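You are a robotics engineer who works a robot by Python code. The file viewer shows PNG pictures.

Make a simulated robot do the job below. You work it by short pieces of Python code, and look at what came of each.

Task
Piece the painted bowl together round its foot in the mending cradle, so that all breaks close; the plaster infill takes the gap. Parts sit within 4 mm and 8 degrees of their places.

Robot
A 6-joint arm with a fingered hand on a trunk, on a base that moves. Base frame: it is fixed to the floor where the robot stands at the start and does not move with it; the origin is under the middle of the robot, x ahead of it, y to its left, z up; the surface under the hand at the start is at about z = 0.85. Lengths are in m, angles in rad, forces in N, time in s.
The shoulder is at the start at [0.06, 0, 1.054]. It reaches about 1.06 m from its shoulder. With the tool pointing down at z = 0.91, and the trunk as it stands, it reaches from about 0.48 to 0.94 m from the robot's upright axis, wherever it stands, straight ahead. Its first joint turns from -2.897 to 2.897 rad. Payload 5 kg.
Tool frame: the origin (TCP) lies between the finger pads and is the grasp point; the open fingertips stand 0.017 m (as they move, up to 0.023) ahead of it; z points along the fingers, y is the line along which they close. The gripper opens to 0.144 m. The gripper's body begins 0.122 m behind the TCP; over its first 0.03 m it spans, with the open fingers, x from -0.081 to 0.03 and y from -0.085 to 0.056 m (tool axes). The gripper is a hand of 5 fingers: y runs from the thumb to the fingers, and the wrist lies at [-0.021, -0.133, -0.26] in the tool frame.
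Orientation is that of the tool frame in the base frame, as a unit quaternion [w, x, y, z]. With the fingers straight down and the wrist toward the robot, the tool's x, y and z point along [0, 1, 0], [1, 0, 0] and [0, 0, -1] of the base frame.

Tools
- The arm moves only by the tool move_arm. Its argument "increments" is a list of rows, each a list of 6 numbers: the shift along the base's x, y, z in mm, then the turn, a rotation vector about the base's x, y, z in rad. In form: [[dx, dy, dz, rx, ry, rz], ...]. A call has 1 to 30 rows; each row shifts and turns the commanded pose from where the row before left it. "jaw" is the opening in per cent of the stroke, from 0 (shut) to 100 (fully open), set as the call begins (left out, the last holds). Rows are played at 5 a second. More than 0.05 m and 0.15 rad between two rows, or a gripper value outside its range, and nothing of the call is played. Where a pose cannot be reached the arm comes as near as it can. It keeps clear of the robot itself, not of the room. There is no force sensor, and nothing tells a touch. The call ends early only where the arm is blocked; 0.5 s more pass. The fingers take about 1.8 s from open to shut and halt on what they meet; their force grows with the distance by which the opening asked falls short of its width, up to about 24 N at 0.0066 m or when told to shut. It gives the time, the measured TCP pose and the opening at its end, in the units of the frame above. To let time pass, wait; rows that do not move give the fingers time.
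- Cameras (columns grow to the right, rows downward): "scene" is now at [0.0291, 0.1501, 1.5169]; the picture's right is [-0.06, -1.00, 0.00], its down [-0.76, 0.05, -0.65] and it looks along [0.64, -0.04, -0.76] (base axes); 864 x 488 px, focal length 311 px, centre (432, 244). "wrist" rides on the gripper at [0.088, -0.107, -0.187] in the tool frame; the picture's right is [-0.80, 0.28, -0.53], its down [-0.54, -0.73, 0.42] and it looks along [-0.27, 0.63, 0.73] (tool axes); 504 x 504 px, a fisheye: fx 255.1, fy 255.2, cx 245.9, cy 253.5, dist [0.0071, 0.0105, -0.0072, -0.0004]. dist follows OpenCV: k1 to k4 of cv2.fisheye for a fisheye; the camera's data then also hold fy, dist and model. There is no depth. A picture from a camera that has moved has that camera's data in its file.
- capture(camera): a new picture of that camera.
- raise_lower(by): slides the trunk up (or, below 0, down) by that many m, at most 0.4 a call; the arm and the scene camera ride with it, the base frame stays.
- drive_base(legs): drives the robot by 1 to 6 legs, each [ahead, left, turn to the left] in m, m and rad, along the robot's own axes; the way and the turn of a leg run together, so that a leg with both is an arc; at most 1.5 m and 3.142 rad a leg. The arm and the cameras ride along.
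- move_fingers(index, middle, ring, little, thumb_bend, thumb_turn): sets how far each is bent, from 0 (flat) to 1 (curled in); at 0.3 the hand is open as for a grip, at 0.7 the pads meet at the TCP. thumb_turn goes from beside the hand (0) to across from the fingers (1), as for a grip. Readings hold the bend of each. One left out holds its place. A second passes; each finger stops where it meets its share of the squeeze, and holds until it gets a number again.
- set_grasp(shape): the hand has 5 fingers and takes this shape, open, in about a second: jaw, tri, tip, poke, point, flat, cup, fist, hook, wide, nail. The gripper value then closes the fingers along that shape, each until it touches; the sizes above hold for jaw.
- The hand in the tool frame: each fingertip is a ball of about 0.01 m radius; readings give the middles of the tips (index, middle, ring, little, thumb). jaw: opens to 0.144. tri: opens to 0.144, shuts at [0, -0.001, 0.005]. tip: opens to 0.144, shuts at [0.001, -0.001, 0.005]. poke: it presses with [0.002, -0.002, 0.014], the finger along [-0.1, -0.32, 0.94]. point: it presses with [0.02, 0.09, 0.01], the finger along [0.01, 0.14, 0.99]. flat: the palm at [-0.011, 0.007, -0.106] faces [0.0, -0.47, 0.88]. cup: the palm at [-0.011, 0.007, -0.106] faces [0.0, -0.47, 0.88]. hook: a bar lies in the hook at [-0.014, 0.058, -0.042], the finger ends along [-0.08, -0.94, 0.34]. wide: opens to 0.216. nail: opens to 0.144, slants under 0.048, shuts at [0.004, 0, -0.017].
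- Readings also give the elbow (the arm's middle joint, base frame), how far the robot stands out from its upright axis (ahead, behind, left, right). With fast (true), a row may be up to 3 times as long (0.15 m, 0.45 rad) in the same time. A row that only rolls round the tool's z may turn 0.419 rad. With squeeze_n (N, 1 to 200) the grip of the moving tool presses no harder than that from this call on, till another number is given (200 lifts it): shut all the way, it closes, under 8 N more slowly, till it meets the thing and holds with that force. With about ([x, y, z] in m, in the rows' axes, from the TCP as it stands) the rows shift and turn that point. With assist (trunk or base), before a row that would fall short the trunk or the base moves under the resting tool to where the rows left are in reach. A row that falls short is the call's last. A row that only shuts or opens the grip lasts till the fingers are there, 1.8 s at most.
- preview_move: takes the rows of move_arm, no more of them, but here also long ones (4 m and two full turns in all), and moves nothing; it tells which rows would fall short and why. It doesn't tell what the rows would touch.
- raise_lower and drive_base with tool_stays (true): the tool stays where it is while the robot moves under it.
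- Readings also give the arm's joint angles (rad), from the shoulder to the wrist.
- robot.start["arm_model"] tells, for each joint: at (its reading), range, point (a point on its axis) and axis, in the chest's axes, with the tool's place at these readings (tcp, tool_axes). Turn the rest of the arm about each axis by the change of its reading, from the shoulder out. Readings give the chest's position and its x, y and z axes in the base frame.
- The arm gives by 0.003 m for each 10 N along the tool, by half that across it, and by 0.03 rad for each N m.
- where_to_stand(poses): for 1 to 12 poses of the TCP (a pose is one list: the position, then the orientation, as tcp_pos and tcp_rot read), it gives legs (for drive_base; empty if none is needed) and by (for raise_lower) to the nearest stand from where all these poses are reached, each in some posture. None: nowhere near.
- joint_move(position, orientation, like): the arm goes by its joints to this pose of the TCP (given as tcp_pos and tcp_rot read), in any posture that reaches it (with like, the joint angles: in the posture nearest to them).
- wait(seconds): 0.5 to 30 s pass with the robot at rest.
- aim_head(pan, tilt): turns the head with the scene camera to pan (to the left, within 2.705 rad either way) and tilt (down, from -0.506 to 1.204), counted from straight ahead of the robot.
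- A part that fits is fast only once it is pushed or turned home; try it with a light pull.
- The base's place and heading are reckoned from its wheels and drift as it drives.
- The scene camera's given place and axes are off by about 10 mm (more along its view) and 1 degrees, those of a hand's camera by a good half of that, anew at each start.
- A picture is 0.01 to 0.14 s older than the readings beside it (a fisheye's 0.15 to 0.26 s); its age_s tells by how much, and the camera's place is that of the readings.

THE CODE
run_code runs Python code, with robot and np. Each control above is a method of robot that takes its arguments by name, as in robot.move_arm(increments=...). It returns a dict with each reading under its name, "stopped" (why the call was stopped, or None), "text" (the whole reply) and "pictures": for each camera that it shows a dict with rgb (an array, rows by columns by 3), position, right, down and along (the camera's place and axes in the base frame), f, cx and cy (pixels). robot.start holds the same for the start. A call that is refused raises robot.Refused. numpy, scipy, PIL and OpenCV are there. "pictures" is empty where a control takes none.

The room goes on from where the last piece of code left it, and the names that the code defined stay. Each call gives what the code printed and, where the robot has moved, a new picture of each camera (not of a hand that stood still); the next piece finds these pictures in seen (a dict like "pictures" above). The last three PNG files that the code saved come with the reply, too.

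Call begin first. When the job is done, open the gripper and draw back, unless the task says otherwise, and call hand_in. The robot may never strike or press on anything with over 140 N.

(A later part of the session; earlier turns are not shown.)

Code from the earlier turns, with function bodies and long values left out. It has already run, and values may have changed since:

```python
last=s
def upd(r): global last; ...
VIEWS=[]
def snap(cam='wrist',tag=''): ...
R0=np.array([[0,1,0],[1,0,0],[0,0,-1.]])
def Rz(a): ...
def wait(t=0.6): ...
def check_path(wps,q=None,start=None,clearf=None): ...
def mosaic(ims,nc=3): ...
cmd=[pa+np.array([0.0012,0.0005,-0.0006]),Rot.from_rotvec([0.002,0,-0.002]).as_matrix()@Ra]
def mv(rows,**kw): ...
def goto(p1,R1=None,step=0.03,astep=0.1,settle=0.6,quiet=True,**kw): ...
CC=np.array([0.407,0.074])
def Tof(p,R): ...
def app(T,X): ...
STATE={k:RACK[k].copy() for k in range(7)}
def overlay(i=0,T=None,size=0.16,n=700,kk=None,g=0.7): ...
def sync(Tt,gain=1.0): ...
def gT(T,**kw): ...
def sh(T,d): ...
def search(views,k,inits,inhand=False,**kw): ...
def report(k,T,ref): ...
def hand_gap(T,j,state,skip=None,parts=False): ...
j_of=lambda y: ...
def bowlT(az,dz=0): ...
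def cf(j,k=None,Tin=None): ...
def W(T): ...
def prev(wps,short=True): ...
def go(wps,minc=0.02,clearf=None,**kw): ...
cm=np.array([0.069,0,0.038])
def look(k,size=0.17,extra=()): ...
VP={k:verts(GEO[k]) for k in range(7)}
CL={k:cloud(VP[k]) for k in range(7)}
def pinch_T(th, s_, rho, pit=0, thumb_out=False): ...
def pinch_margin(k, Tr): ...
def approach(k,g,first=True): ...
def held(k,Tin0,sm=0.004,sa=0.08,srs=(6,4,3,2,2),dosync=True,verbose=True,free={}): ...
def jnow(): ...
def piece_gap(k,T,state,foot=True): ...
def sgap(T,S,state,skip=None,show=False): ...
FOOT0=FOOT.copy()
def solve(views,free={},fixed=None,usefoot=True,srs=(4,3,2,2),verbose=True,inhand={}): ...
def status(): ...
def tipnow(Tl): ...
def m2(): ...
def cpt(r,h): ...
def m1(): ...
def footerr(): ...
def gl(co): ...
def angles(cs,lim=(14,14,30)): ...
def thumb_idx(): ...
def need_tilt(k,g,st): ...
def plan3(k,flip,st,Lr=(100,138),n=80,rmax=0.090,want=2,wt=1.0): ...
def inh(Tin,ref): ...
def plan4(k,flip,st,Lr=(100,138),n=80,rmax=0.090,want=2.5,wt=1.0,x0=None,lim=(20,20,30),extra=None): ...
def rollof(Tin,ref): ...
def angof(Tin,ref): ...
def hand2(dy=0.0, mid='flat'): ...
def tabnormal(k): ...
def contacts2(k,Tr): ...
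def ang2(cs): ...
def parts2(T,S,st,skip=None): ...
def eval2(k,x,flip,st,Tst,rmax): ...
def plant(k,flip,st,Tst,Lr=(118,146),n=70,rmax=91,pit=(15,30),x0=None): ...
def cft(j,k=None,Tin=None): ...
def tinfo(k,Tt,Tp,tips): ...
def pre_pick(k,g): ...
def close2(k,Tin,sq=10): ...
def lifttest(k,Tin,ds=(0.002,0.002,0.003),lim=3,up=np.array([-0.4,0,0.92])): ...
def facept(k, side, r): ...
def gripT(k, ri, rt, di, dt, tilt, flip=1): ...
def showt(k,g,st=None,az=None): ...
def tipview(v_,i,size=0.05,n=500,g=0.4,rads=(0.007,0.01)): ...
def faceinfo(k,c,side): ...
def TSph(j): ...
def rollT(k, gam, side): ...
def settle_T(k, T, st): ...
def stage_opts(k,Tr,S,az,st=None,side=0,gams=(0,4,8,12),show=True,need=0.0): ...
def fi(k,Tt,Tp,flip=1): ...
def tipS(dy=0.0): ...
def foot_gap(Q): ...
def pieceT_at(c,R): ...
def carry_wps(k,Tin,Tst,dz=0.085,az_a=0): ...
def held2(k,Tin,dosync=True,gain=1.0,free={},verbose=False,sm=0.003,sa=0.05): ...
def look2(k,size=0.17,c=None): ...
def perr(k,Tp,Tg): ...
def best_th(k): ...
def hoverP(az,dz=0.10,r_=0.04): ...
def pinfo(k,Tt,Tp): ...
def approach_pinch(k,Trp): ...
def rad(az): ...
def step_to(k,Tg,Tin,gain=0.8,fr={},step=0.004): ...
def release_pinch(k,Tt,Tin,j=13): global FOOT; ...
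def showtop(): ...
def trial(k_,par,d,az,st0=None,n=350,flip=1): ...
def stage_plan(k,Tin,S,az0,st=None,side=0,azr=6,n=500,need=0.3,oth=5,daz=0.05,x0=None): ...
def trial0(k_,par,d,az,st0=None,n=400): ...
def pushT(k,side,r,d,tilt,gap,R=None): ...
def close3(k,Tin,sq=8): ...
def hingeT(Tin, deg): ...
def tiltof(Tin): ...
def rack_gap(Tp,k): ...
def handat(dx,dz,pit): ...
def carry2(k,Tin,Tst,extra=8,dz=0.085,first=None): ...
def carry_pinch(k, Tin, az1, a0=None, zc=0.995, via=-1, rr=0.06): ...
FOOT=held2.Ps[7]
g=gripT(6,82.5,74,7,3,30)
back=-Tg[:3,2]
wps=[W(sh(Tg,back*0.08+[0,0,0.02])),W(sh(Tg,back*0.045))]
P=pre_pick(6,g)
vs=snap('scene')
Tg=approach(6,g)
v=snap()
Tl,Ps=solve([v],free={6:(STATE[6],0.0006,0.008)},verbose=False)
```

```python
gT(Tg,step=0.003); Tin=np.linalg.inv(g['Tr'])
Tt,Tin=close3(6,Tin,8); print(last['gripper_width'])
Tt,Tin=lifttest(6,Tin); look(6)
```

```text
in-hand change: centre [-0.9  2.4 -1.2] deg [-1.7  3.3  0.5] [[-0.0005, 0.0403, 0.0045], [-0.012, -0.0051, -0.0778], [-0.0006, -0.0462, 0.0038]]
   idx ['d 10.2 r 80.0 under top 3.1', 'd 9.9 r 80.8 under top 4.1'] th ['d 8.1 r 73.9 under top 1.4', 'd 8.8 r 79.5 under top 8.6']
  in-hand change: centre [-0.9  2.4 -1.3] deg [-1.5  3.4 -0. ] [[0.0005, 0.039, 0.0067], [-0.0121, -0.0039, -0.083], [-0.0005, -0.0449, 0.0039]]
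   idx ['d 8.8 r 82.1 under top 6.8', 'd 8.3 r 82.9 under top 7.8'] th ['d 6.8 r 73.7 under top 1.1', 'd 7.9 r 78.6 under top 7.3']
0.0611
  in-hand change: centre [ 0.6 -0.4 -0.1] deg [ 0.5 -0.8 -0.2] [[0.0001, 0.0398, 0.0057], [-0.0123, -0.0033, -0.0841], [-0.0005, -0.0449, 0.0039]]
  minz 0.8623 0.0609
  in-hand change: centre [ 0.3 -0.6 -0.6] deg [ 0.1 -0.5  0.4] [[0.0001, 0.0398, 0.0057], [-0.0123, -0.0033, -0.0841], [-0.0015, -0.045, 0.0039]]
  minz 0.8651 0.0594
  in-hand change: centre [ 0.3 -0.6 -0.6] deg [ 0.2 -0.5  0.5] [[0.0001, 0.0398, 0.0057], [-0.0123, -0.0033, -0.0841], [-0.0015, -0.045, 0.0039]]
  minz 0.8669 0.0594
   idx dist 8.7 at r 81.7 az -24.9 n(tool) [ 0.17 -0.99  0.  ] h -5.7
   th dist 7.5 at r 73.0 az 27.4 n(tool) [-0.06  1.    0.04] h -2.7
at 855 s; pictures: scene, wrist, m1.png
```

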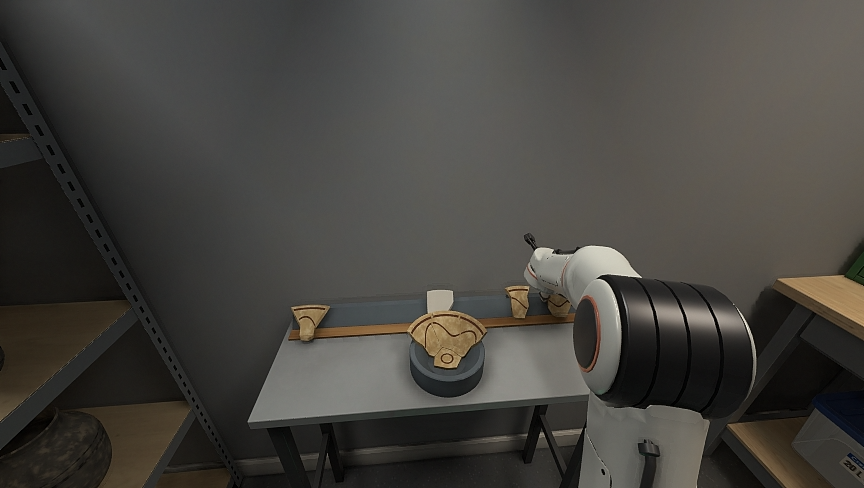

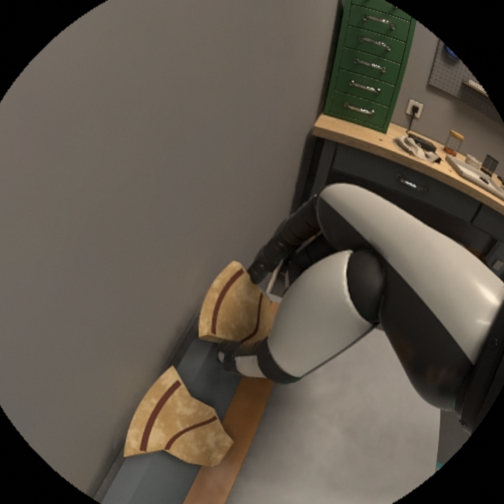

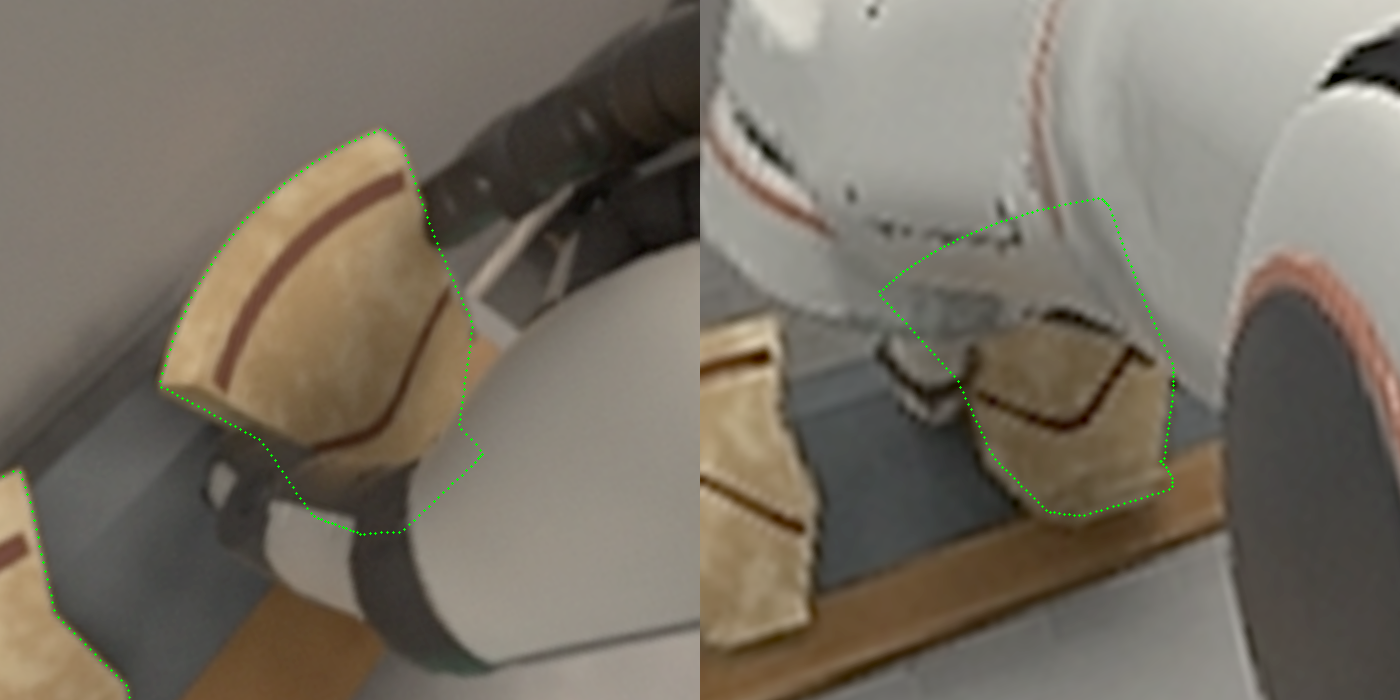

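```python
Tin_a=Tin.copy(); sync(Tt)
goto(cmd[0]+[-0.008,0,0.012],step=0.004); Tt,Tin=held(6,Tin,verbose=False); inh(Tin,Tin_a); fi(6,Tt,Tt@Tin)
Tst=stage_plan(6,Tin,tipS(0.002),186,n=500)
wps=carry_wps(6,Tin,Tst,dz=0.095); w2=carry2(6,Tin,Tst,extra=-4,dz=0.095)
allw=wps[:2]+w2
print(check_path(allw[1:],start=allw[0],clearf=cft(45,6,Tin)),prev(allw))
for w in allw: print(w[0].round(3), round(float(np.degrees(np.arccos(-w[1][2,2])))))
```

```text
sync [ 1.1  0.7 -1. ] [-5.  2.  0.]
sync [-1.1 -0.3 -0.5] [-0. -0. -0.]
  in-hand change: centre [0.  0.1 0.1] deg [ 0. -0. -0.] [[0.0001, 0.0398, 0.0057], [-0.0123, -0.0033, -0.0841], [-0.0015, -0.045, 0.0039]]
   idx ['d 9.0 r 80.9 under top 3.9', 'd 8.7 r 81.6 under top 4.9'] th ['d 7.5 r 73.1 under top 0.3', 'd 8.9 r 78.4 under top 7.2']
   x [184.8   6.9  -4.2  -1.4   0.3   0. ] cost 4.1 com up 4.1 tab z 0.0 {'wall': 24.0, 'cradle': 0.3, 4: 21.8} foot 0.9 rest 1.2 az -174.1
{'clear': 0.0181, 'ikerr': 0.03924, 'jump': 0.47, 'm5': 0.4, 'q': array([ 0.0546,  0.6219,  0.    ,  1.266 , -0.613 ,  2.7469, -2.7778])} would fall short: row 8, 9 (row 8: joint 5 at its end (1 is at the shoulder); short by 0.004 m and 0.087 rad; another posture of the arm reaches the last pose; with assist the robot looks for a place from which the rows are in reach)
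[ 0.545 -0.279  0.958] 31
[ 0.505 -0.279  1.036] 33
[0.45 0.07 1.03] 35
[0.443 0.097 1.027] 35
[0.422 0.114 1.024] 35
[0.395 0.115 1.021] 35
[0.372 0.099 1.018] 35
[0.364 0.073 1.015] 35
[0.345 0.071 0.96 ] 39
at 857 s; pictures: scene, wrist
```

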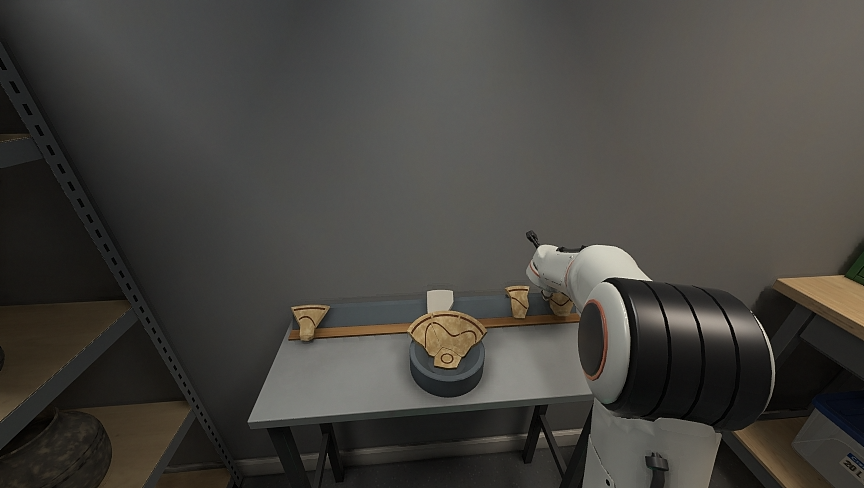

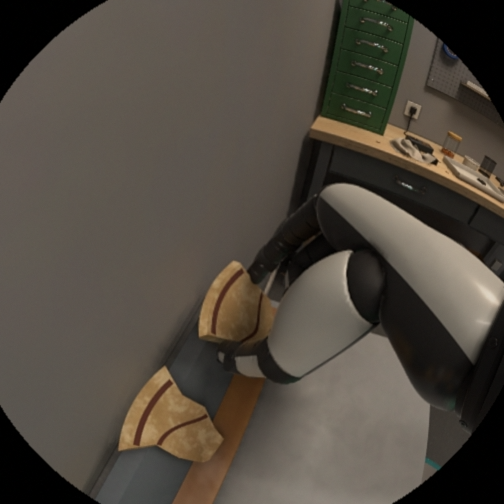

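```python
for az in (165,156,148):
    Tst=stage_plan(6,Tin,tipS(0.002),az,n=400,azr=3)
    wps=carry_wps(6,Tin,Tst,dz=0.095); w2=carry2(6,Tin,Tst,extra=-2,dz=0.095)
    allw=wps[:2]+w2+[W(Tst@np.linalg.inv(Tin))]
    print(az,check_path(allw[1:-1],start=allw[0],clearf=cft(45,6,Tin)),check_path(allw[1:],start=allw[0])['q'],prev(allw))
```

```text
x [162.9   7.5  -4.9  -1.    1.8   0.1] cost 4.6 com up 4.5 tab z 0.1 {'cradle': 0.5, 1: 25.0, 4: 22.3} foot 1.2 rest 0.7 az 165.3
165 {'clear': 0.0217, 'ikerr': 0.0, 'jump': 0.56, 'm5': 0.35, 'q': array([ 0.1354,  0.4918,  0.    ,  1.4686, -0.0839,  2.2734, -2.223 ])} [ 0.1354  0.5251  0.      1.5075 -0.0383  2.185  -2.2166] every row is in reach
   x [157.5   5.1  -9.3  -2.9   5.8   0.1] cost 3.5 com up 3.1 tab z 0.1 {'cradle': 1.0, 4: 22.9} foot 0.7 rest 0.1 az 163.3
156 {'clear': 0.0218, 'ikerr': 0.0, 'jump': 0.41, 'm5': 0.48, 'q': array([ 0.1209,  0.4321,  0.    ,  1.5179, -0.0409,  2.1553, -2.1305])} [ 0.1209  0.464   0.      1.5601  0.0029  2.0683 -2.1286] every row is in reach
   x [150.9   5.7 -11.5  -2.7  10.    0. ] cost 6.7 com up 3.5 tab z 0.2 {'cradle': 2.1, 1: 28.5, 4: 24.3} foot 0.8 rest -0.8 az 160.4
148 {'clear': 0.0217, 'ikerr': 0.0, 'jump': 0.39, 'm5': 0.49, 'q': array([ 0.1319,  0.3976,  0.    ,  1.563 ,  0.0251,  2.0752, -2.0327])} [ 0.1319  0.4303  0.      1.6053  0.0664  1.992  -2.0371] every row is in reach
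at 857 s; pictures: scene, wrist
```

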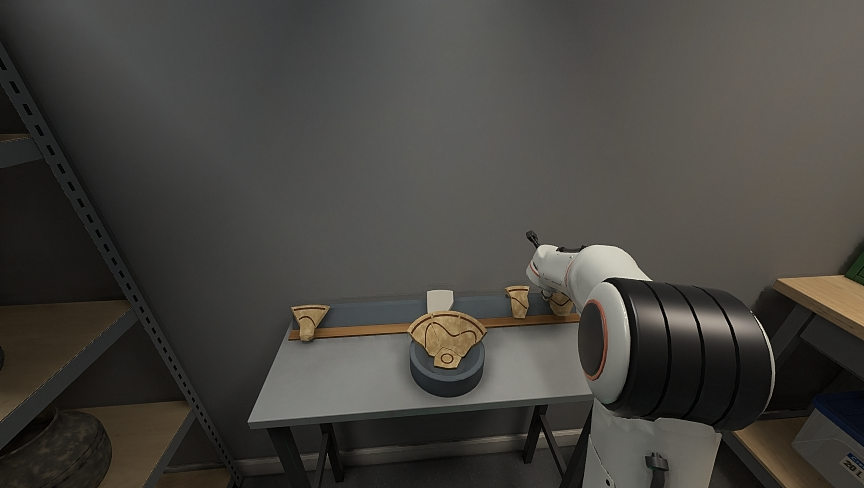

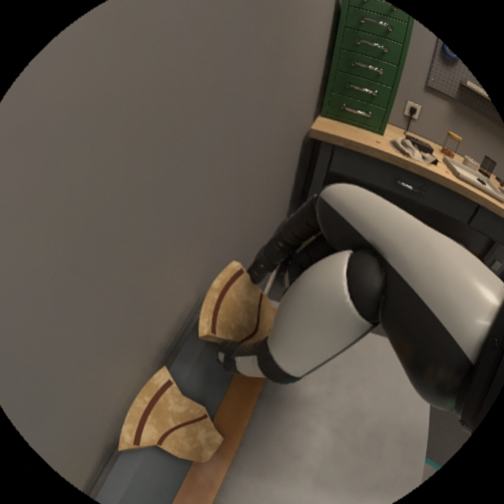

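```python
Tst=stage_plan(6,Tin,tipS(0.002),161,n=600,azr=2,x0=np.array([160.5,7.5,-6,-1.3,2.5,0.1]))
wps=carry_wps(6,Tin,Tst,dz=0.095); w2=carry2(6,Tin,Tst,extra=-2,dz=0.095); allw=wps[:2]+w2
print(check_path(allw[1:],start=allw[0],clearf=cft(45,6,Tin)),prev(allw))
Tin_a=Tin.copy()
goto(*allw[0],step=0.008,settle=0); go(allw[1:3],minc=0.012,clearf=cft(45,6,Tin),step=0.015,astep=0.06)
Tt,Tin=held(6,Tin,verbose=False); inh(Tin,Tin_a); fi(6,Tt,Tt@Tin)
```

```text
x [160.5   4.7  -7.2  -2.3   3.2   0. ] cost 3.1 com up 2.9 tab z 0.1 {'cradle': 0.3, 4: 22.9} foot 0.8 rest 0.3 az 163.9
{'clear': 0.0217, 'ikerr': 0.0, 'jump': 0.43, 'm5': 0.46, 'q': array([ 0.122 ,  0.4431,  0.    ,  1.5079, -0.0538,  2.1819, -2.1698])} every row is in reach
sync [0.1 0.3 2. ] [ 3. -2.  8.]
  in-hand change: centre [0.1 0.1 0. ] deg [-0.1 -0.2  0.1] [[0.0001, 0.0398, 0.0057], [-0.0123, -0.0033, -0.0841], [-0.0015, -0.045, 0.0039]]
   idx ['d 9.2 r 80.7 under top 3.8', 'd 8.8 r 81.5 under top 4.8'] th ['d 7.4 r 73.0 under top 0.3', 'd 8.8 r 78.3 under top 7.0']
at 867 s; pictures: scene, wrist
```

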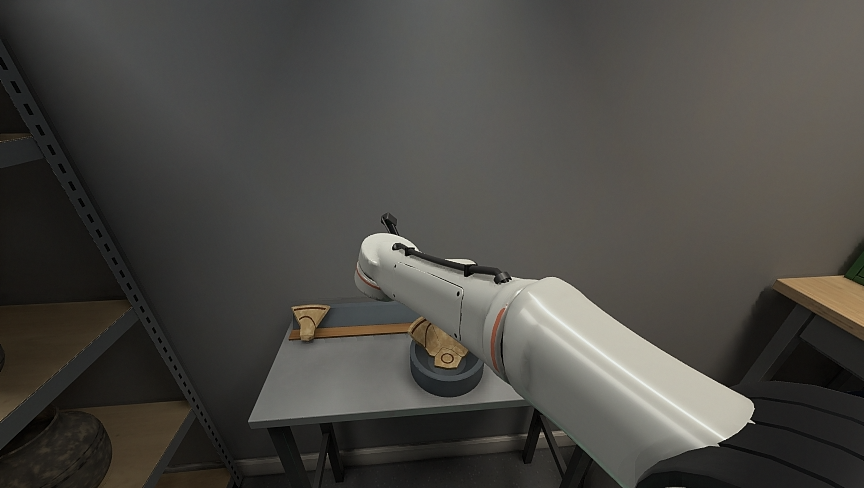

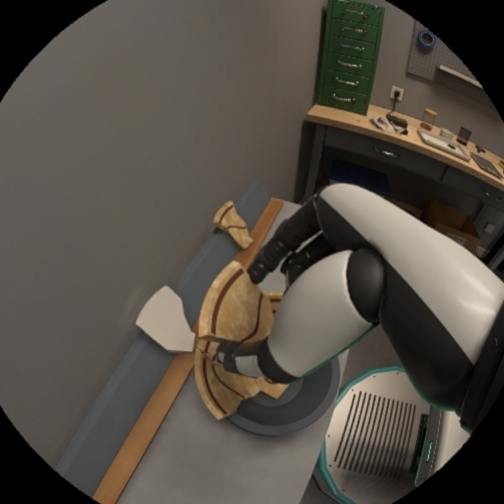

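```python
go(allw[3:],minc=0.012,clearf=cft(45,6,Tin),step=0.012,astep=0.06)
Tt,Tin=held2(6,Tin); inh(Tin,Tin_a); fi(6,Tt,Tt@Tin); perr(6,Tt@Tin,sh(Tst,[0,0,0.035])); look2(6,0.2)
```

```text
err mm [ 2.7  4.1 -1.7] mrad [-1.  2. -0.]
err mm [0.8 5.3 1.2] mrad [-0.  5. -5.]
sync [-0.3  5.6 -0.7] [-3.  3. -4.]
  in-hand change: centre [ 0.9  0.4 -0.4] deg [-1.2 -1.5  0.3] [[-0.0002, 0.0397, 0.0062], [-0.0123, -0.0033, -0.0841], [-0.0015, -0.045, 0.0039]]
   idx ['d 9.6 r 80.1 under top 4.0', 'd 9.3 r 80.9 under top 5.0'] th ['d 7.0 r 72.5 under top -1.8', 'd 8.9 r 77.7 under top 4.9']
   piece err: centre [-1.4  5.4 -1.1] tab [-2.3  6.4 -2. ] deg [ 1.4  1.3 -0.1] {'cradle': 15.9, 'foot': 28.7}
at 882 s; pictures: scene, wrist, m1.png
```

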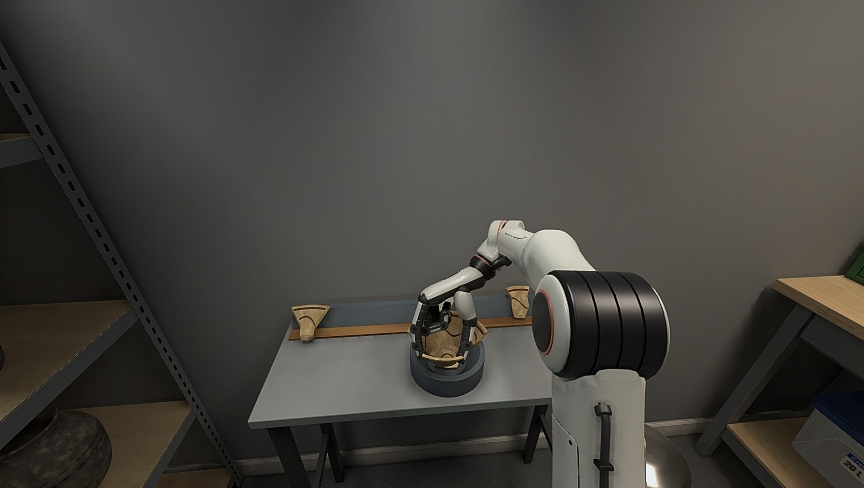

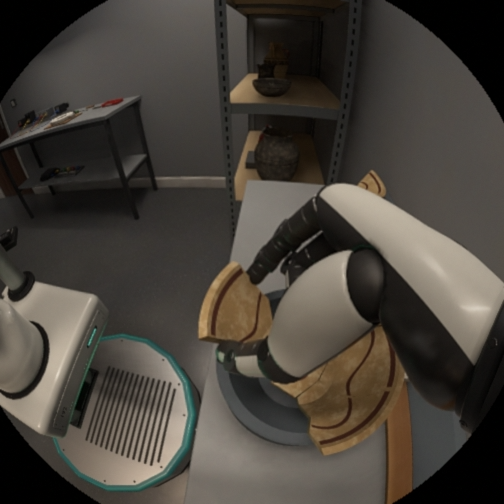

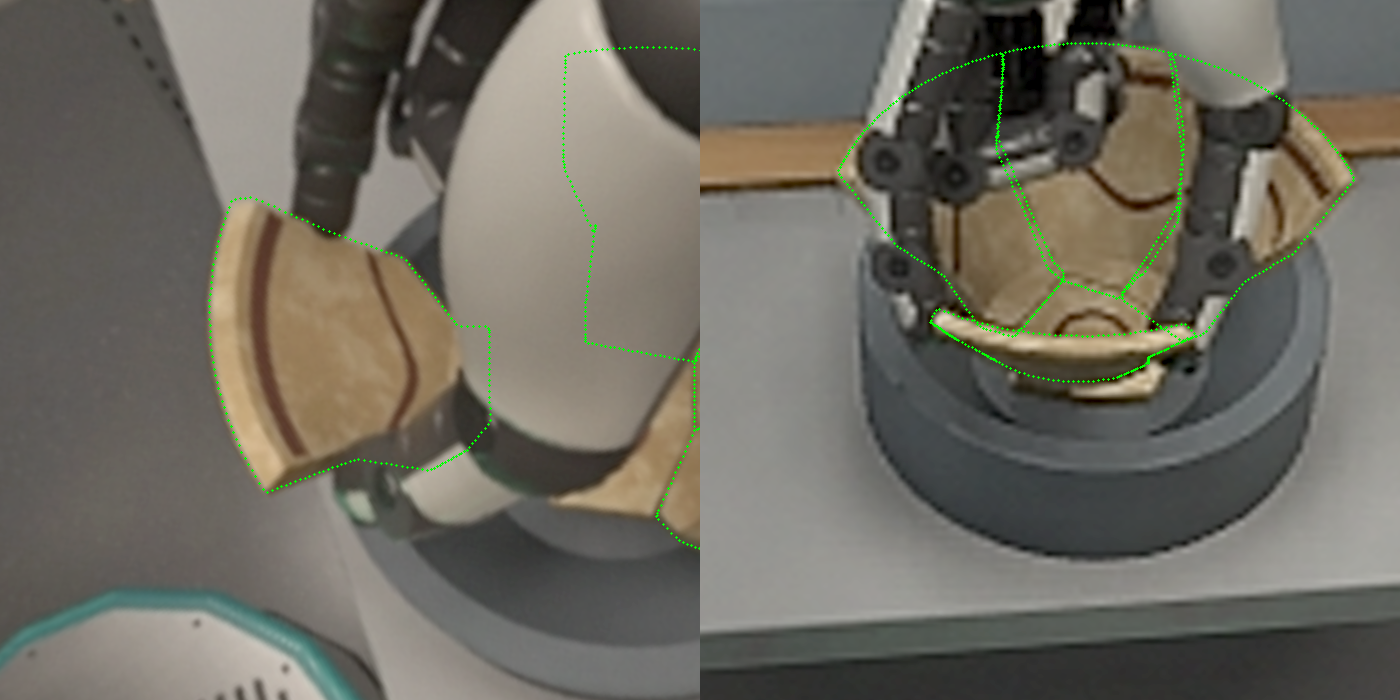

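```python
fr={7:(FOOT,0.0007,0.015)}
Tt,Tin=held(6,Tin_a,verbose=False,dosync=False); inh(Tin,Tin_a)
for dz in (0.02,0.010,0.005):
    Tt,Tin=step_to(6,sh(Tst,[0,0,dz]),Tin,fr=fr,step=0.005); print('   hand',parts2(Tt,tipS(0.0),STATE,6))
look2(6,0.18)
```

```text
in-hand change: centre [ 1.   0.2 -0.7] deg [-1.2 -1.5  0.3] [[-0.0002, 0.0397, 0.0062], [-0.0123, -0.0033, -0.0841], [-0.0015, -0.045, 0.0039]]
sync [-0.4 -0.  -0.3] [ 0.  0. -1.]
   piece err: centre [-0.4 -0.2  0.1] tab [-0.5 -0.3 -0. ] deg [-0.   0.2 -0.1] {'cradle': 12.2, 'foot': 15.1, 4: 20.0}
  in-hand change: centre [-0.1  0.2  0.4] deg [ 0.1 -0.2 -0. ] [[-0.0002, 0.0397, 0.0062], [-0.0123, -0.0033, -0.0841], [-0.0015, -0.045, 0.0039]]
     foot [-2.2 -0.7]
   hand {'cradle': 21.6}
sync [-0.9  0.1  0.7] [-1.  3. -1.]
   piece err: centre [-0.9  0.2  0.6] tab [-1.   0.2  0.5] deg [ 0.   0.2 -0. ] {'cradle': 5.9, 'foot': 5.9, 4: 20.0}
  in-hand change: centre [ 0.  -0.1 -0.1] deg [-0.1  0.   0. ] [[-0.0002, 0.0397, 0.0062], [-0.0123, -0.0033, -0.0841], [-0.0015, -0.045, 0.0039]]
     foot [-2.3 -0.7]
   hand {'cradle': 12.3, 4: 30.0}
sync [ 0.1  0.  -1.1] [-1.  2. -0.]
   piece err: centre [ 0.   0.1 -1.3] tab [-0.   0.1 -1.3] deg [ 0.  0. -0.] {'cradle': 2.3, 'foot': 0.8, 4: 20.0}
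  in-hand change: centre [ 0.  -0.1 -0.2] deg [-0.1  0.  -0. ] [[-0.0002, 0.0397, 0.0062], [-0.0123, -0.0033, -0.0841], [-0.0015, -0.045, 0.0039]]
     foot [-2.3 -0.7]
   hand {'cradle': 5.8, 4: 25.6}
at 886 s; pictures: scene, wrist, m1.png
```

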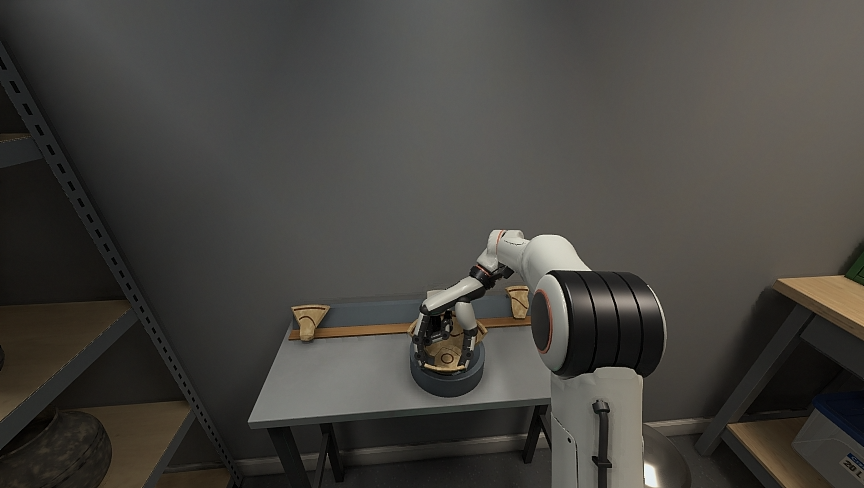

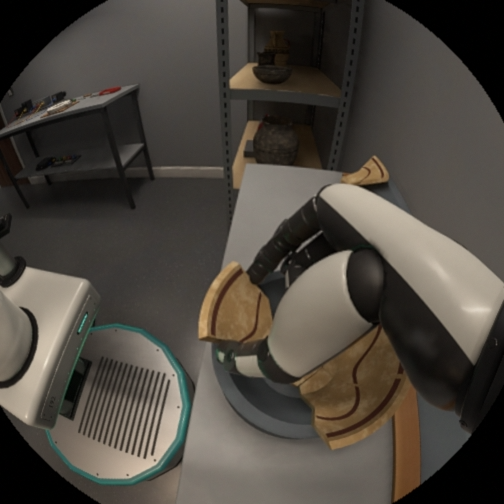

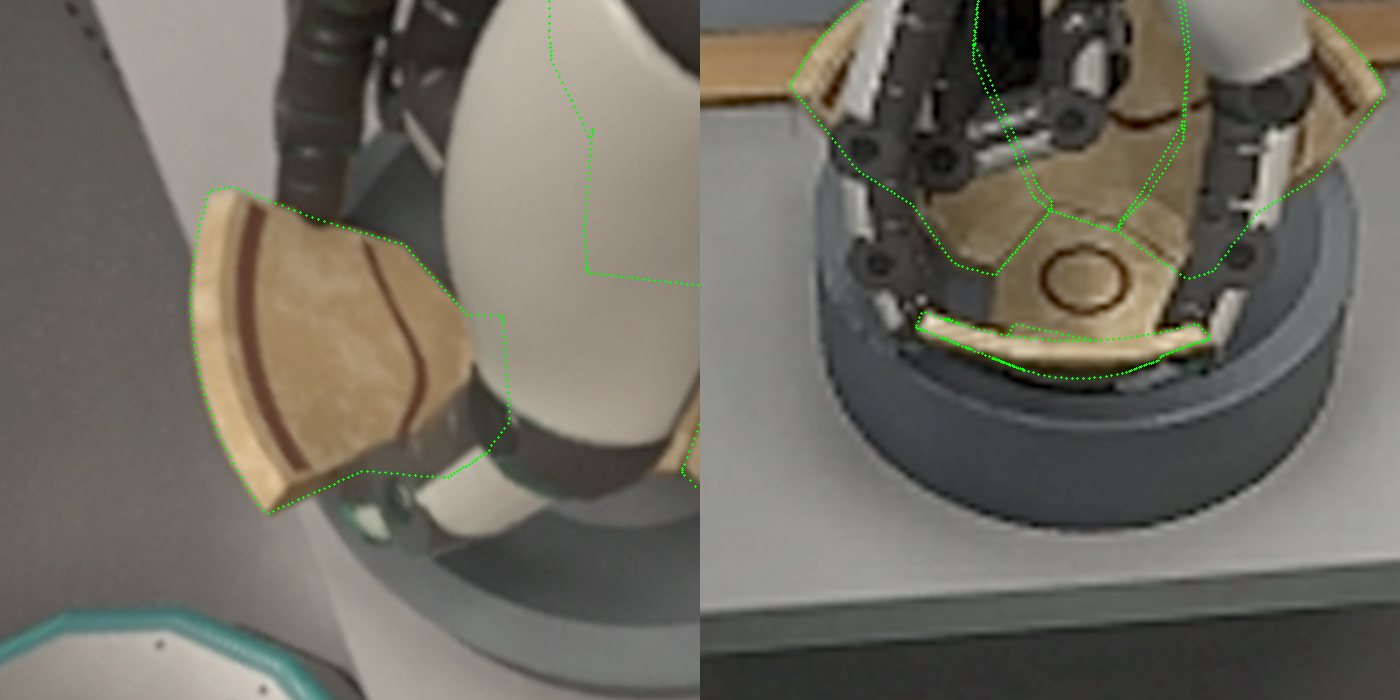

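```python
for dz in (0.002,0.0):
    Tt,Tin=step_to(6,sh(Tst,[0,0,dz]),Tin,fr=fr,step=0.002); print('   hand',parts2(Tt,tipS(0.0),STATE,6),'minz %.1f'%((app(Tt@Tin,VP[6])[:,2].min()-0.8702)*1000))
```

```text
sync [-0.1  0.7  0.3] [1. 1. 0.]
   piece err: centre [-0.1  0.5  0.7] tab [-0.3  0.5  0.6] deg [0.  0.2 0. ] {'cradle': 1.2, 'foot': 1.1, 4: 20.0}
  in-hand change: centre [-0.   0.3  0.4] deg [ 0.1 -0.1 -0. ] [[-0.0002, 0.0397, 0.0062], [-0.0123, -0.0033, -0.0841], [-0.0015, -0.045, 0.0039]]
     foot [-2.2 -0.7]
   hand {'cradle': 4.4, 4: 24.4} minz 2.7
sync [-0.1  0.4  0.6] [-2. -4. -1.]
   piece err: centre [-0.1  0.6  0.2] tab [0.2 0.6 0.5] deg [ 0.  -0.4 -0. ] {'cradle': -0.0, 'foot': 0.6, 4: 20.0}
  in-hand change: centre [ 0.  -0.2 -0.4] deg [-0.1  0.1 -0. ] [[-0.0002, 0.0397, 0.0062], [-0.0123, -0.0033, -0.0841], [-0.0015, -0.045, 0.0039]]
     foot [-2.2 -0.8]
   hand {'cradle': 2.3, 4: 23.6} minz 0.6
at 889 s; pictures: scene, wrist
```

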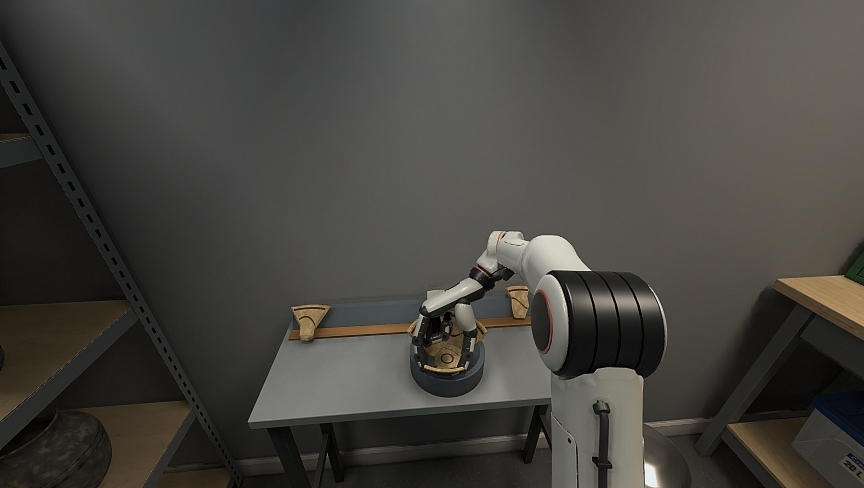

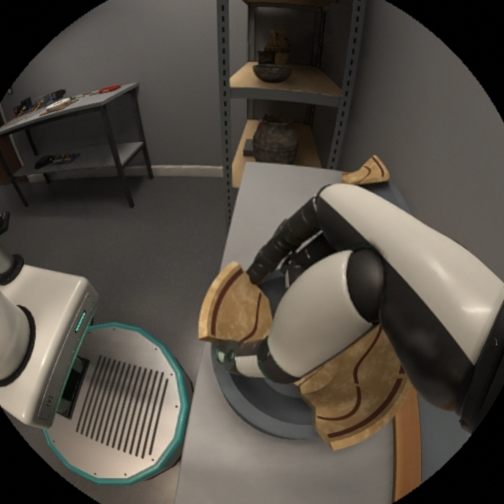

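```python
gT(Tst@np.linalg.inv(Tin),step=0.002)
jn=jnow(); f_=np.array(last['fingertips']); jc=float(j_of((f_[0,1]-f_[4,1])/2-0.0007)); print(jc)
mv([[0]*6]*3,jaw=jc+7); wait(1.0)
v=snap(); vs=snap('scene'); Pn=search([v,vs],6,[Tst,bowlT(163),bowlT(160)]); Tl,Ps=solve([v,vs],free={6:(Pn,0.002,0.03),7:(FOOT,0.001,0.02)},verbose=False); sync(Tl[0])
c_=app(Ps[6],cm); azc=np.degrees(np.arctan2(c_[1]-CC[1],c_[0]-CC[0])); print(azc); report(6,Ps[6],bowlT(azc)); STATE[6]=Ps[6]; FOOT=Ps[7]; print(parts2(Tl[0],tipS(0),STATE),((FOOT[:2,3]-FOOT0[:2,3])*1000).round(1)); look2(6,0.18)
```

```text
43.943661971830984
score 194
sync [ 1.4  0.7 -0.2] [-1. -1.  8.]
164.17554562301711
k 6 heel shift [-0.8 -0.6  0.1] turn deg [-0.4  0.7  0.9] rim [0.3106 0.1006 0.9387] minz 0.8702
{'cradle': 2.2, 4: 21.9, 6: 3.5} [-2.2 -0.8]
at 893 s; pictures: scene, wrist, m1.png
```

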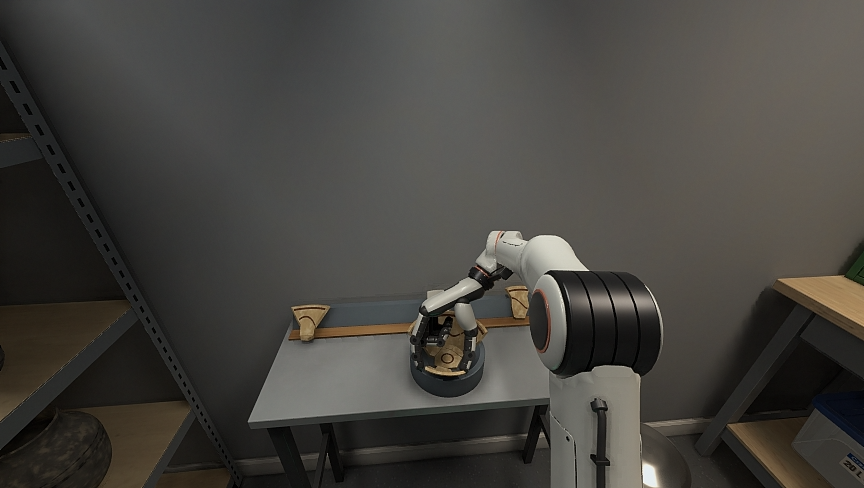

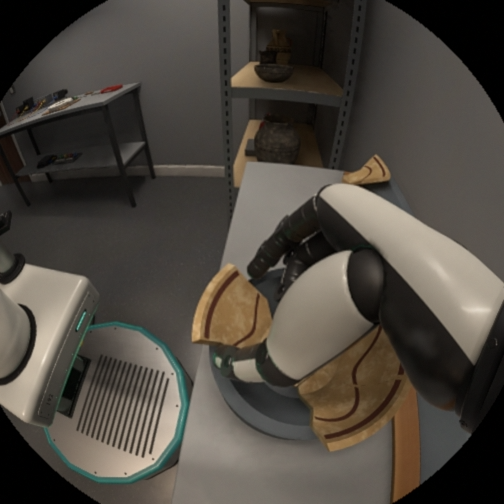

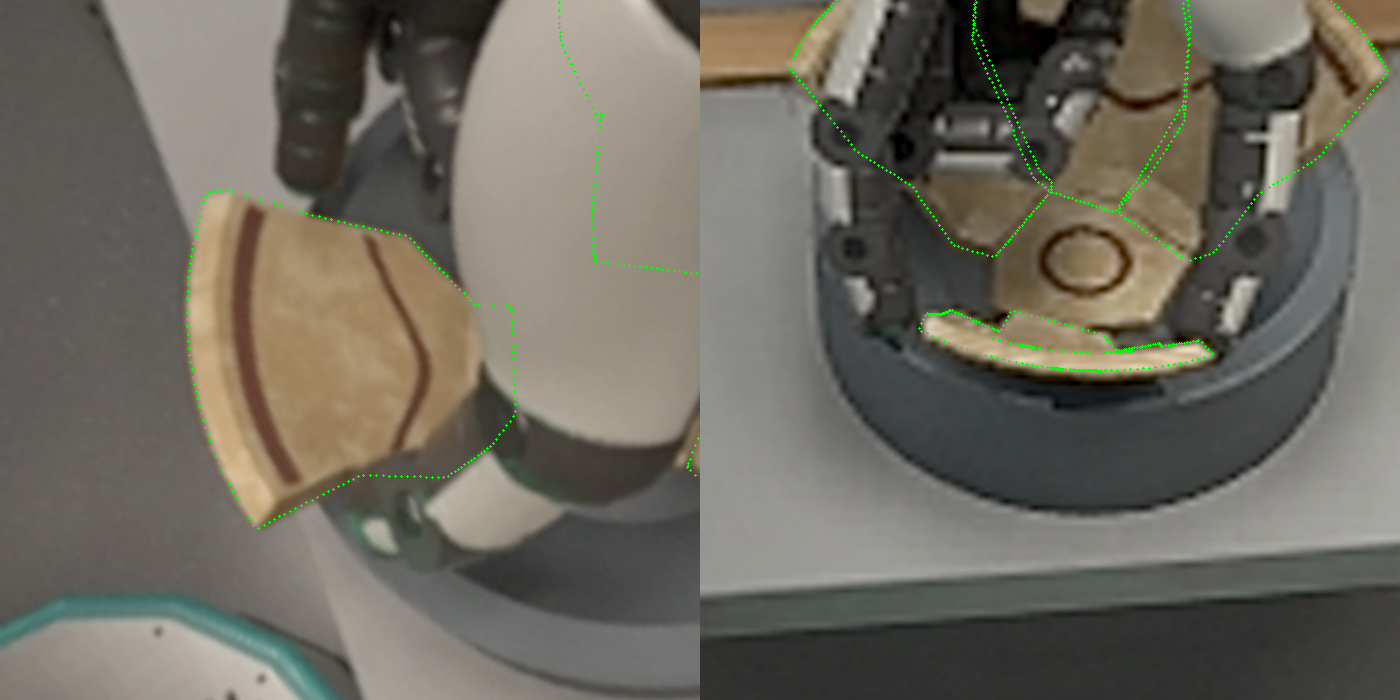

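```python
T0=Tof(*cmd); S=tipS(0.0)
for nm,dirn in (('back',-cmd[1][:,2]),('mix',(np.array([0,0,1.])-cmd[1][:,2])/np.linalg.norm(np.array([0,0,1.])-cmd[1][:,2]))):
    print(nm,[parts2(sh(T0,dirn*d),S,STATE) for d in (0,0.004,0.008,0.015,0.03,0.05)])
Trp=pinch_T(2,15,0,0)@Tof([0,0.0007,0],np.eye(3)); Tg=STATE[6]@Trp; print(CL[6].mean(0),pinch_margin(6,Trp))
b_=-cmd[1][:,2]; p1=cmd[0]+b_*0.03; p2=p1+[0,0,0.08]
wps=[(p1,cmd[1]),(p2,cmd[1]),(p2+[0.02,0,0],Rz(75)@R0),hoverP(100,0.09),hoverP(130,0.07,0.07),W(sh(Tg,-Tg[:3,2]*0.04+[0,0,0.01])),W(Tg)]
print(check_path(wps[2:-1],start=wps[1],clearf=cf(14))); print(check_path(wps,start=cmd,clearf=cf(14))); print(prev(wps))
```

```text
back [{'cradle': 2.2, 4: 21.9, 6: 3.5}, {'cradle': 5.6, 4: 23.3, 6: 6.1}, {'cradle': 8.9, 4: 24.7, 6: 8.8}, {'cradle': 14.6, 4: 26.9, 6: 14.1}, {'cradle': 27.0, 4: 31.3, 6: 25.2}, {}]
mix [{'cradle': 2.2, 4: 21.9, 6: 3.5}, {'cradle': 6.1, 4: 23.9, 6: 5.5}, {'cradle': 9.9, 4: 25.9, 6: 7.4}, {'cradle': 16.6, 4: 29.5, 6: 11.4}, {'cradle': 30.9, 6: 21.7}, {}]
[0.0671 0.0008 0.036 ] 10.634460223196557
{'clear': 0.0153, 'ikerr': 0.00139, 'jump': 0.17, 'm5': 1.56, 'q': array([-0.3892, -0.2676,  0.    ,  2.0731, -0.4725,  1.5587, -2.982 ])}
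{'clear': 0.0018, 'ikerr': 0.00139, 'jump': 0.14, 'm5': 1.42, 'q': array([-0.3496, -0.1838,  0.    ,  2.0994, -0.4174,  1.4185, -2.9679])}
every row is in reach
at 893 s; pictures: scene, wrist
```

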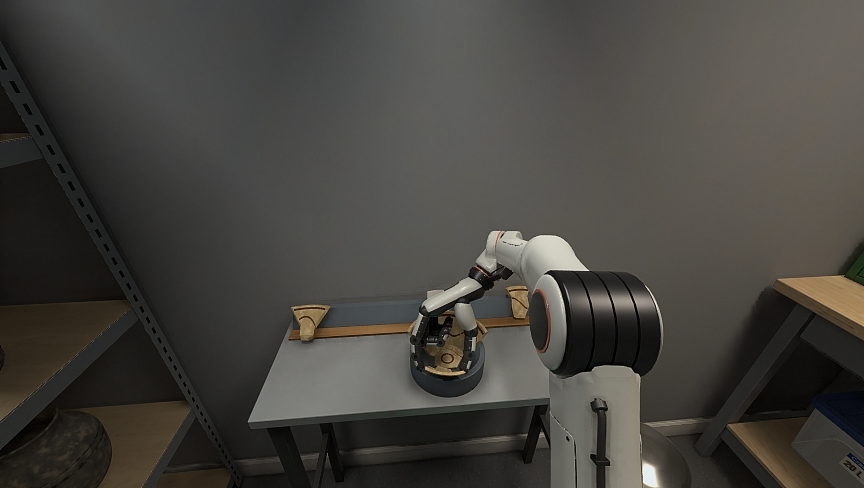

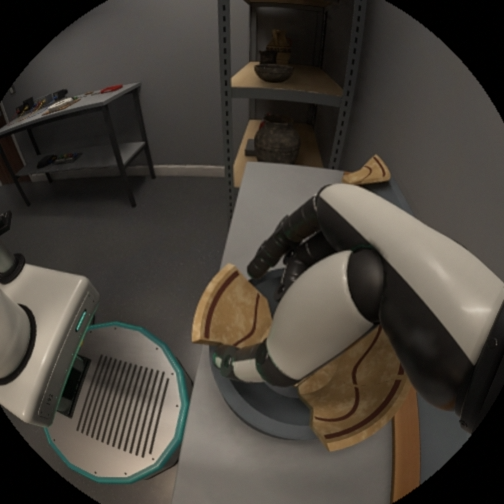

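```python
print([ (j['range']) for j in robot.start['arm_model']['joints']] if 'joints' in robot.start['arm_model'] else robot.start['arm_model'].keys())
Trp=pinch_T(-2,15,0,0)@Tof([0,0.0007,0],np.eye(3)); Tg=STATE[6]@Trp; print(hand_gap(Tg,14,STATE,None,True),hand_gap(Tg,4,STATE,6,True))
goto(p1,step=0.006,settle=0); goto(p2,step=0.02)
upd(robot.set_grasp(shape='tri')); mv([[0]*6]*2,jaw=14,squeeze_n=200); wait(0.8)
wps=[(p2+[0.02,0,0],Rz(75)@R0),hoverP(100,0.09),hoverP(130,0.07,0.07),W(sh(Tg,-Tg[:3,2]*0.04+[0,0,0.01]))]
print(check_path(wps+[W(Tg)],start=cmd,clearf=cf(14)))
go(wps,minc=0.012,clearf=cf(14))
v=snap(); Tl,Ps=solve([v],free={6:(STATE[6],0.001,0.02)},verbose=True); sync(Tl[0]); print(last['joint angles'])
```

```text
dict_keys(['at', 'range', 'point', 'axis', 'slides', 'tcp', 'tool_axes'])
{'cradle': 6.7, 6: 6.1} {'cradle': 3.3}
{'clear': 0.0061, 'ikerr': 0.0, 'jump': 0.15, 'm5': 1.42, 'q': array([-0.3698, -0.1631,  0.    ,  2.0797, -0.4191,  1.4185, -2.8773])}
obs [(0, 1, 120, 0.4), (0, 2, 123, 0.6), (0, 3, 52, 0.3), (0, 4, 122, 0.4), (0, 7, 51, 0.3), (0, 6, 119, 0.4), (0, -1, 51, 0.3)]
cam corr [[-1.0, 1.1, -1.0, -0.6, 2.0, 1.1]]
piece 6 shift mm [ 0.2 -0.1  0.3] turn deg [ 0.2  0.  -0.1] sd [0.3 0.2 0.9 0.3 0.2 0.2]
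sync [-0.4 -3.7  0. ] [ 2.  7. -8.]
[-0.389, -0.241, 0.0, 2.046, -0.469, 1.564, -2.908]
at 909 s; pictures: scene, wrist
```

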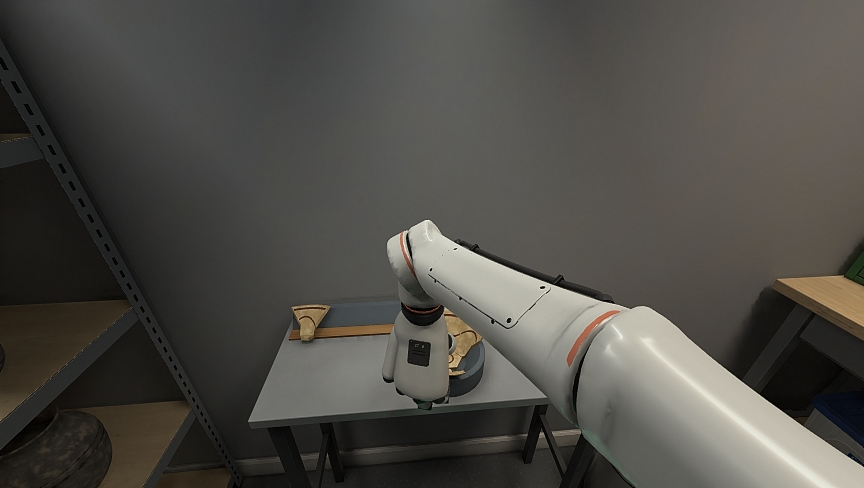

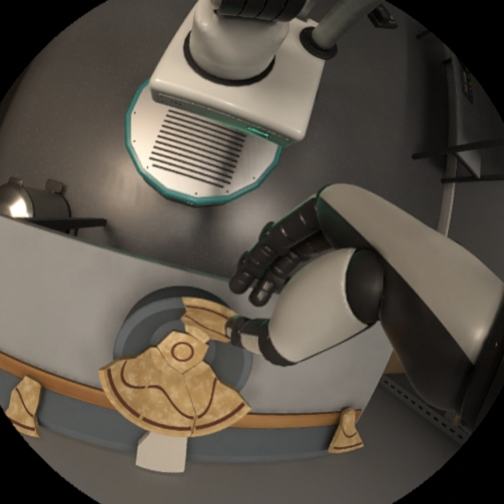

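```python
def close_pinch(k,Trp):
    Tin0=np.linalg.inv(Trp); gT(STATE[k]@Trp,step=0.003)
    mv([[0]*6],jaw=0,squeeze_n=4); wait(1.2); Tt,Tin=held(k,Tin0,dosync=False,verbose=False,sm=0.002,sa=0.04); inh(Tin,Tin0); report(k,Tt@Tin,STATE[k])
    mv([[0]*6]*2,squeeze_n=9); wait(1.2); Tt,Tin=held(k,Tin,dosync=False,verbose=False,sm=0.002,sa=0.04); inh(Tin,Tin0); pinfo(k,Tt,Tt@Tin); report(k,Tt@Tin,STATE[k]); print(last['gripper_width'],piece_gap(k,Tt@Tin,STATE)); return Tt,Tin
Tin=approach_pinch(6,Trp); print(last['joint angles'])
Tt,Tin=close_pinch(6,Trp)
mosaic([overlay(0,app(STATE[6],cm),0.16)],1).save('m1.png')
```

```text
sync [-0.8 -0.3 -1.5] [-2. -0. -0.]
sync [ 0.3  0.6 -0.5] [-2. -0.  0.]
sync [-0.2  0.1  0.8] [-2. -0.  1.]
off (tool axes) [-1.2 -0.8  0.4]
sync [1.1 0.9 0.2] [-2. -1.  0.]
off (tool axes) [ 0.3 -0.3  0.3]
sync [ 0.3 -0.4 -0. ] [ 6. -1.  0.]
    ['idx gap 18.1 s 12.6', 'mid gap 18.4 s 12.0', 'th gap 18.3 s 10.7']
[-0.354, -0.162, 0.0, 2.075, -0.41, 1.414, -2.896]
  in-hand change: centre [-1.5  0.   1.3] deg [ 0.2 -0.6 -0.1] [[0.0118, 0.0113, 0.0059], [-0.0115, 0.0112, 0.0059], [0.0003, -0.0144, 0.0044]]
k 6 heel shift [-0.1  0.3  0.9] turn deg [ 0.4 -0.6 -0. ] rim [0.3114 0.1005 0.9401] minz 0.8711
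  in-hand change: centre [-1.3  0.1  2. ] deg [ 0.  -0.7 -0.2] [[0.0118, 0.0113, 0.0059], [-0.0115, 0.0112, 0.0059], [0.0003, -0.0127, 0.0038]]
    ['idx gap 12.9 s 13.1', 'mid gap 12.8 s 13.1', 'th gap 6.6 s 11.1']
k 6 heel shift [0.1 0.4 1.5] turn deg [ 0.3 -0.7 -0.1] rim [0.3113 0.1004 0.9409] minz 0.8717
0.0024 {'cradle': 1.1, 'foot': -0.2, 4: 20.0}
at 922 s; pictures: scene, wrist, m1.png
```

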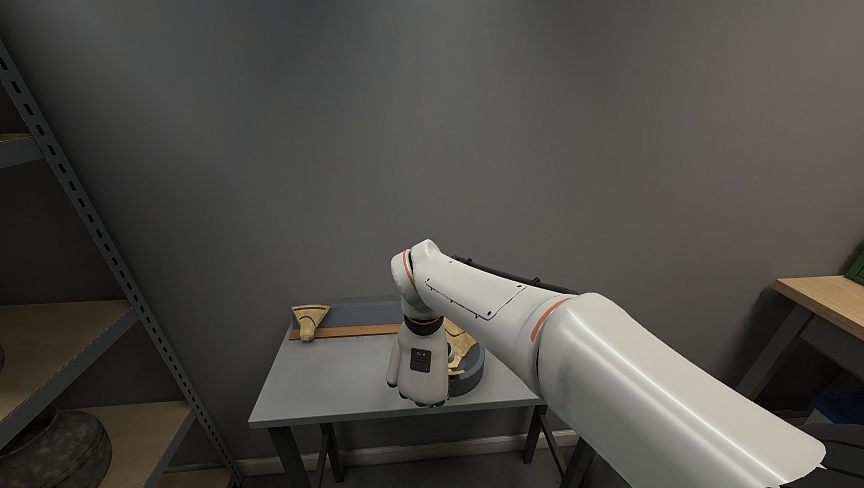

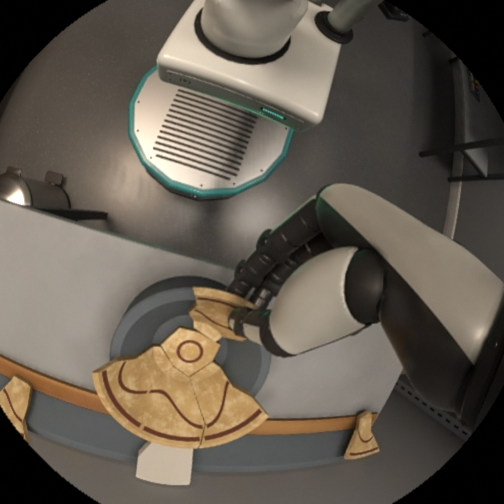

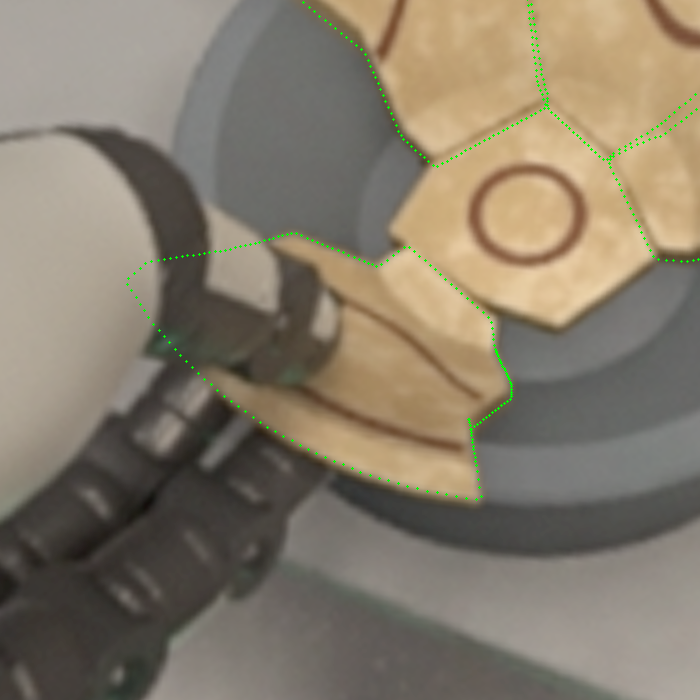

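```python
Tin=np.linalg.inv(Trp)@Tof([-0.0005,0,0.0003],np.eye(3)); Tt,Tin=held(6,Tin,dosync=False,verbose=False,sm=0.0008,sa=0.03); Tin_a=Tin.copy(); pinfo(6,Tt,Tt@Tin)
for d in (0.003,0.005,0.012):
    goto(cmd[0]+[0,0,d]+rad(164)*0.0005,step=0.003); Tt,Tin=held(6,Tin,dosync=False,verbose=False,sm=0.0008,sa=0.04,free={7:(FOOT,0.001,0.02)}); inh(Tin,Tin_a); print(piece_gap(6,Tt@Tin,STATE), ((solve.Tw[0][7][:2,3]-FOOT0[:2,3])*1000).round(1))
sync(Tt)
az=-116; wps=carry_pinch(6,Tin,az,a0=160,rr=0.05); wps.append(W(sh(bowlT(az,0.045),rad(az)*0.002)@np.linalg.inv(Tin)))
print(check_path(wps[1:],start=wps[0],clearf=cf(3,6,Tin))); print(prev(wps))
```

```text
['idx gap 12.3 s 11.9', 'mid gap 12.1 s 12.0', 'th gap 7.3 s 10.0']
  in-hand change: centre [ 0.3 -0.   0.1] deg [-0.4 -0.6 -0.4] [[0.0118, 0.0113, 0.0059], [-0.0115, 0.0112, 0.0059], [0.0003, -0.0127, 0.0038]]
{'cradle': 1.8, 'foot': -0.5, 4: 20.0} [-1.9 -0.8]
  in-hand change: centre [ 0.2 -0.   0.2] deg [-0.5 -0.5 -0.4] [[0.0118, 0.0113, 0.0059], [-0.0115, 0.0112, 0.0059], [0.0003, -0.0127, 0.0038]]
{'cradle': 4.4, 'foot': 1.8, 4: 20.0} [-1.9 -0.8]
  in-hand change: centre [0.3 0.1 0.4] deg [-0.6 -0.5 -0.4] [[0.0118, 0.0113, 0.0059], [-0.0115, 0.0112, 0.0059], [0.0003, -0.0127, 0.0038]]
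{'cradle': 12.2, 'foot': 15.5, 4: 20.0} [-1.9 -0.8]
sync [ 0.9  1.  -0.3] [-3.  2.  1.]
{'clear': 0.0205, 'ikerr': 0.0, 'jump': 0.17, 'm5': 1.56, 'q': array([ 0.1384, -0.1173,  0.    ,  1.9312, -0.426 ,  1.5573,  1.4464])}
every row is in reach
at 927 s; pictures: scene, wrist
```

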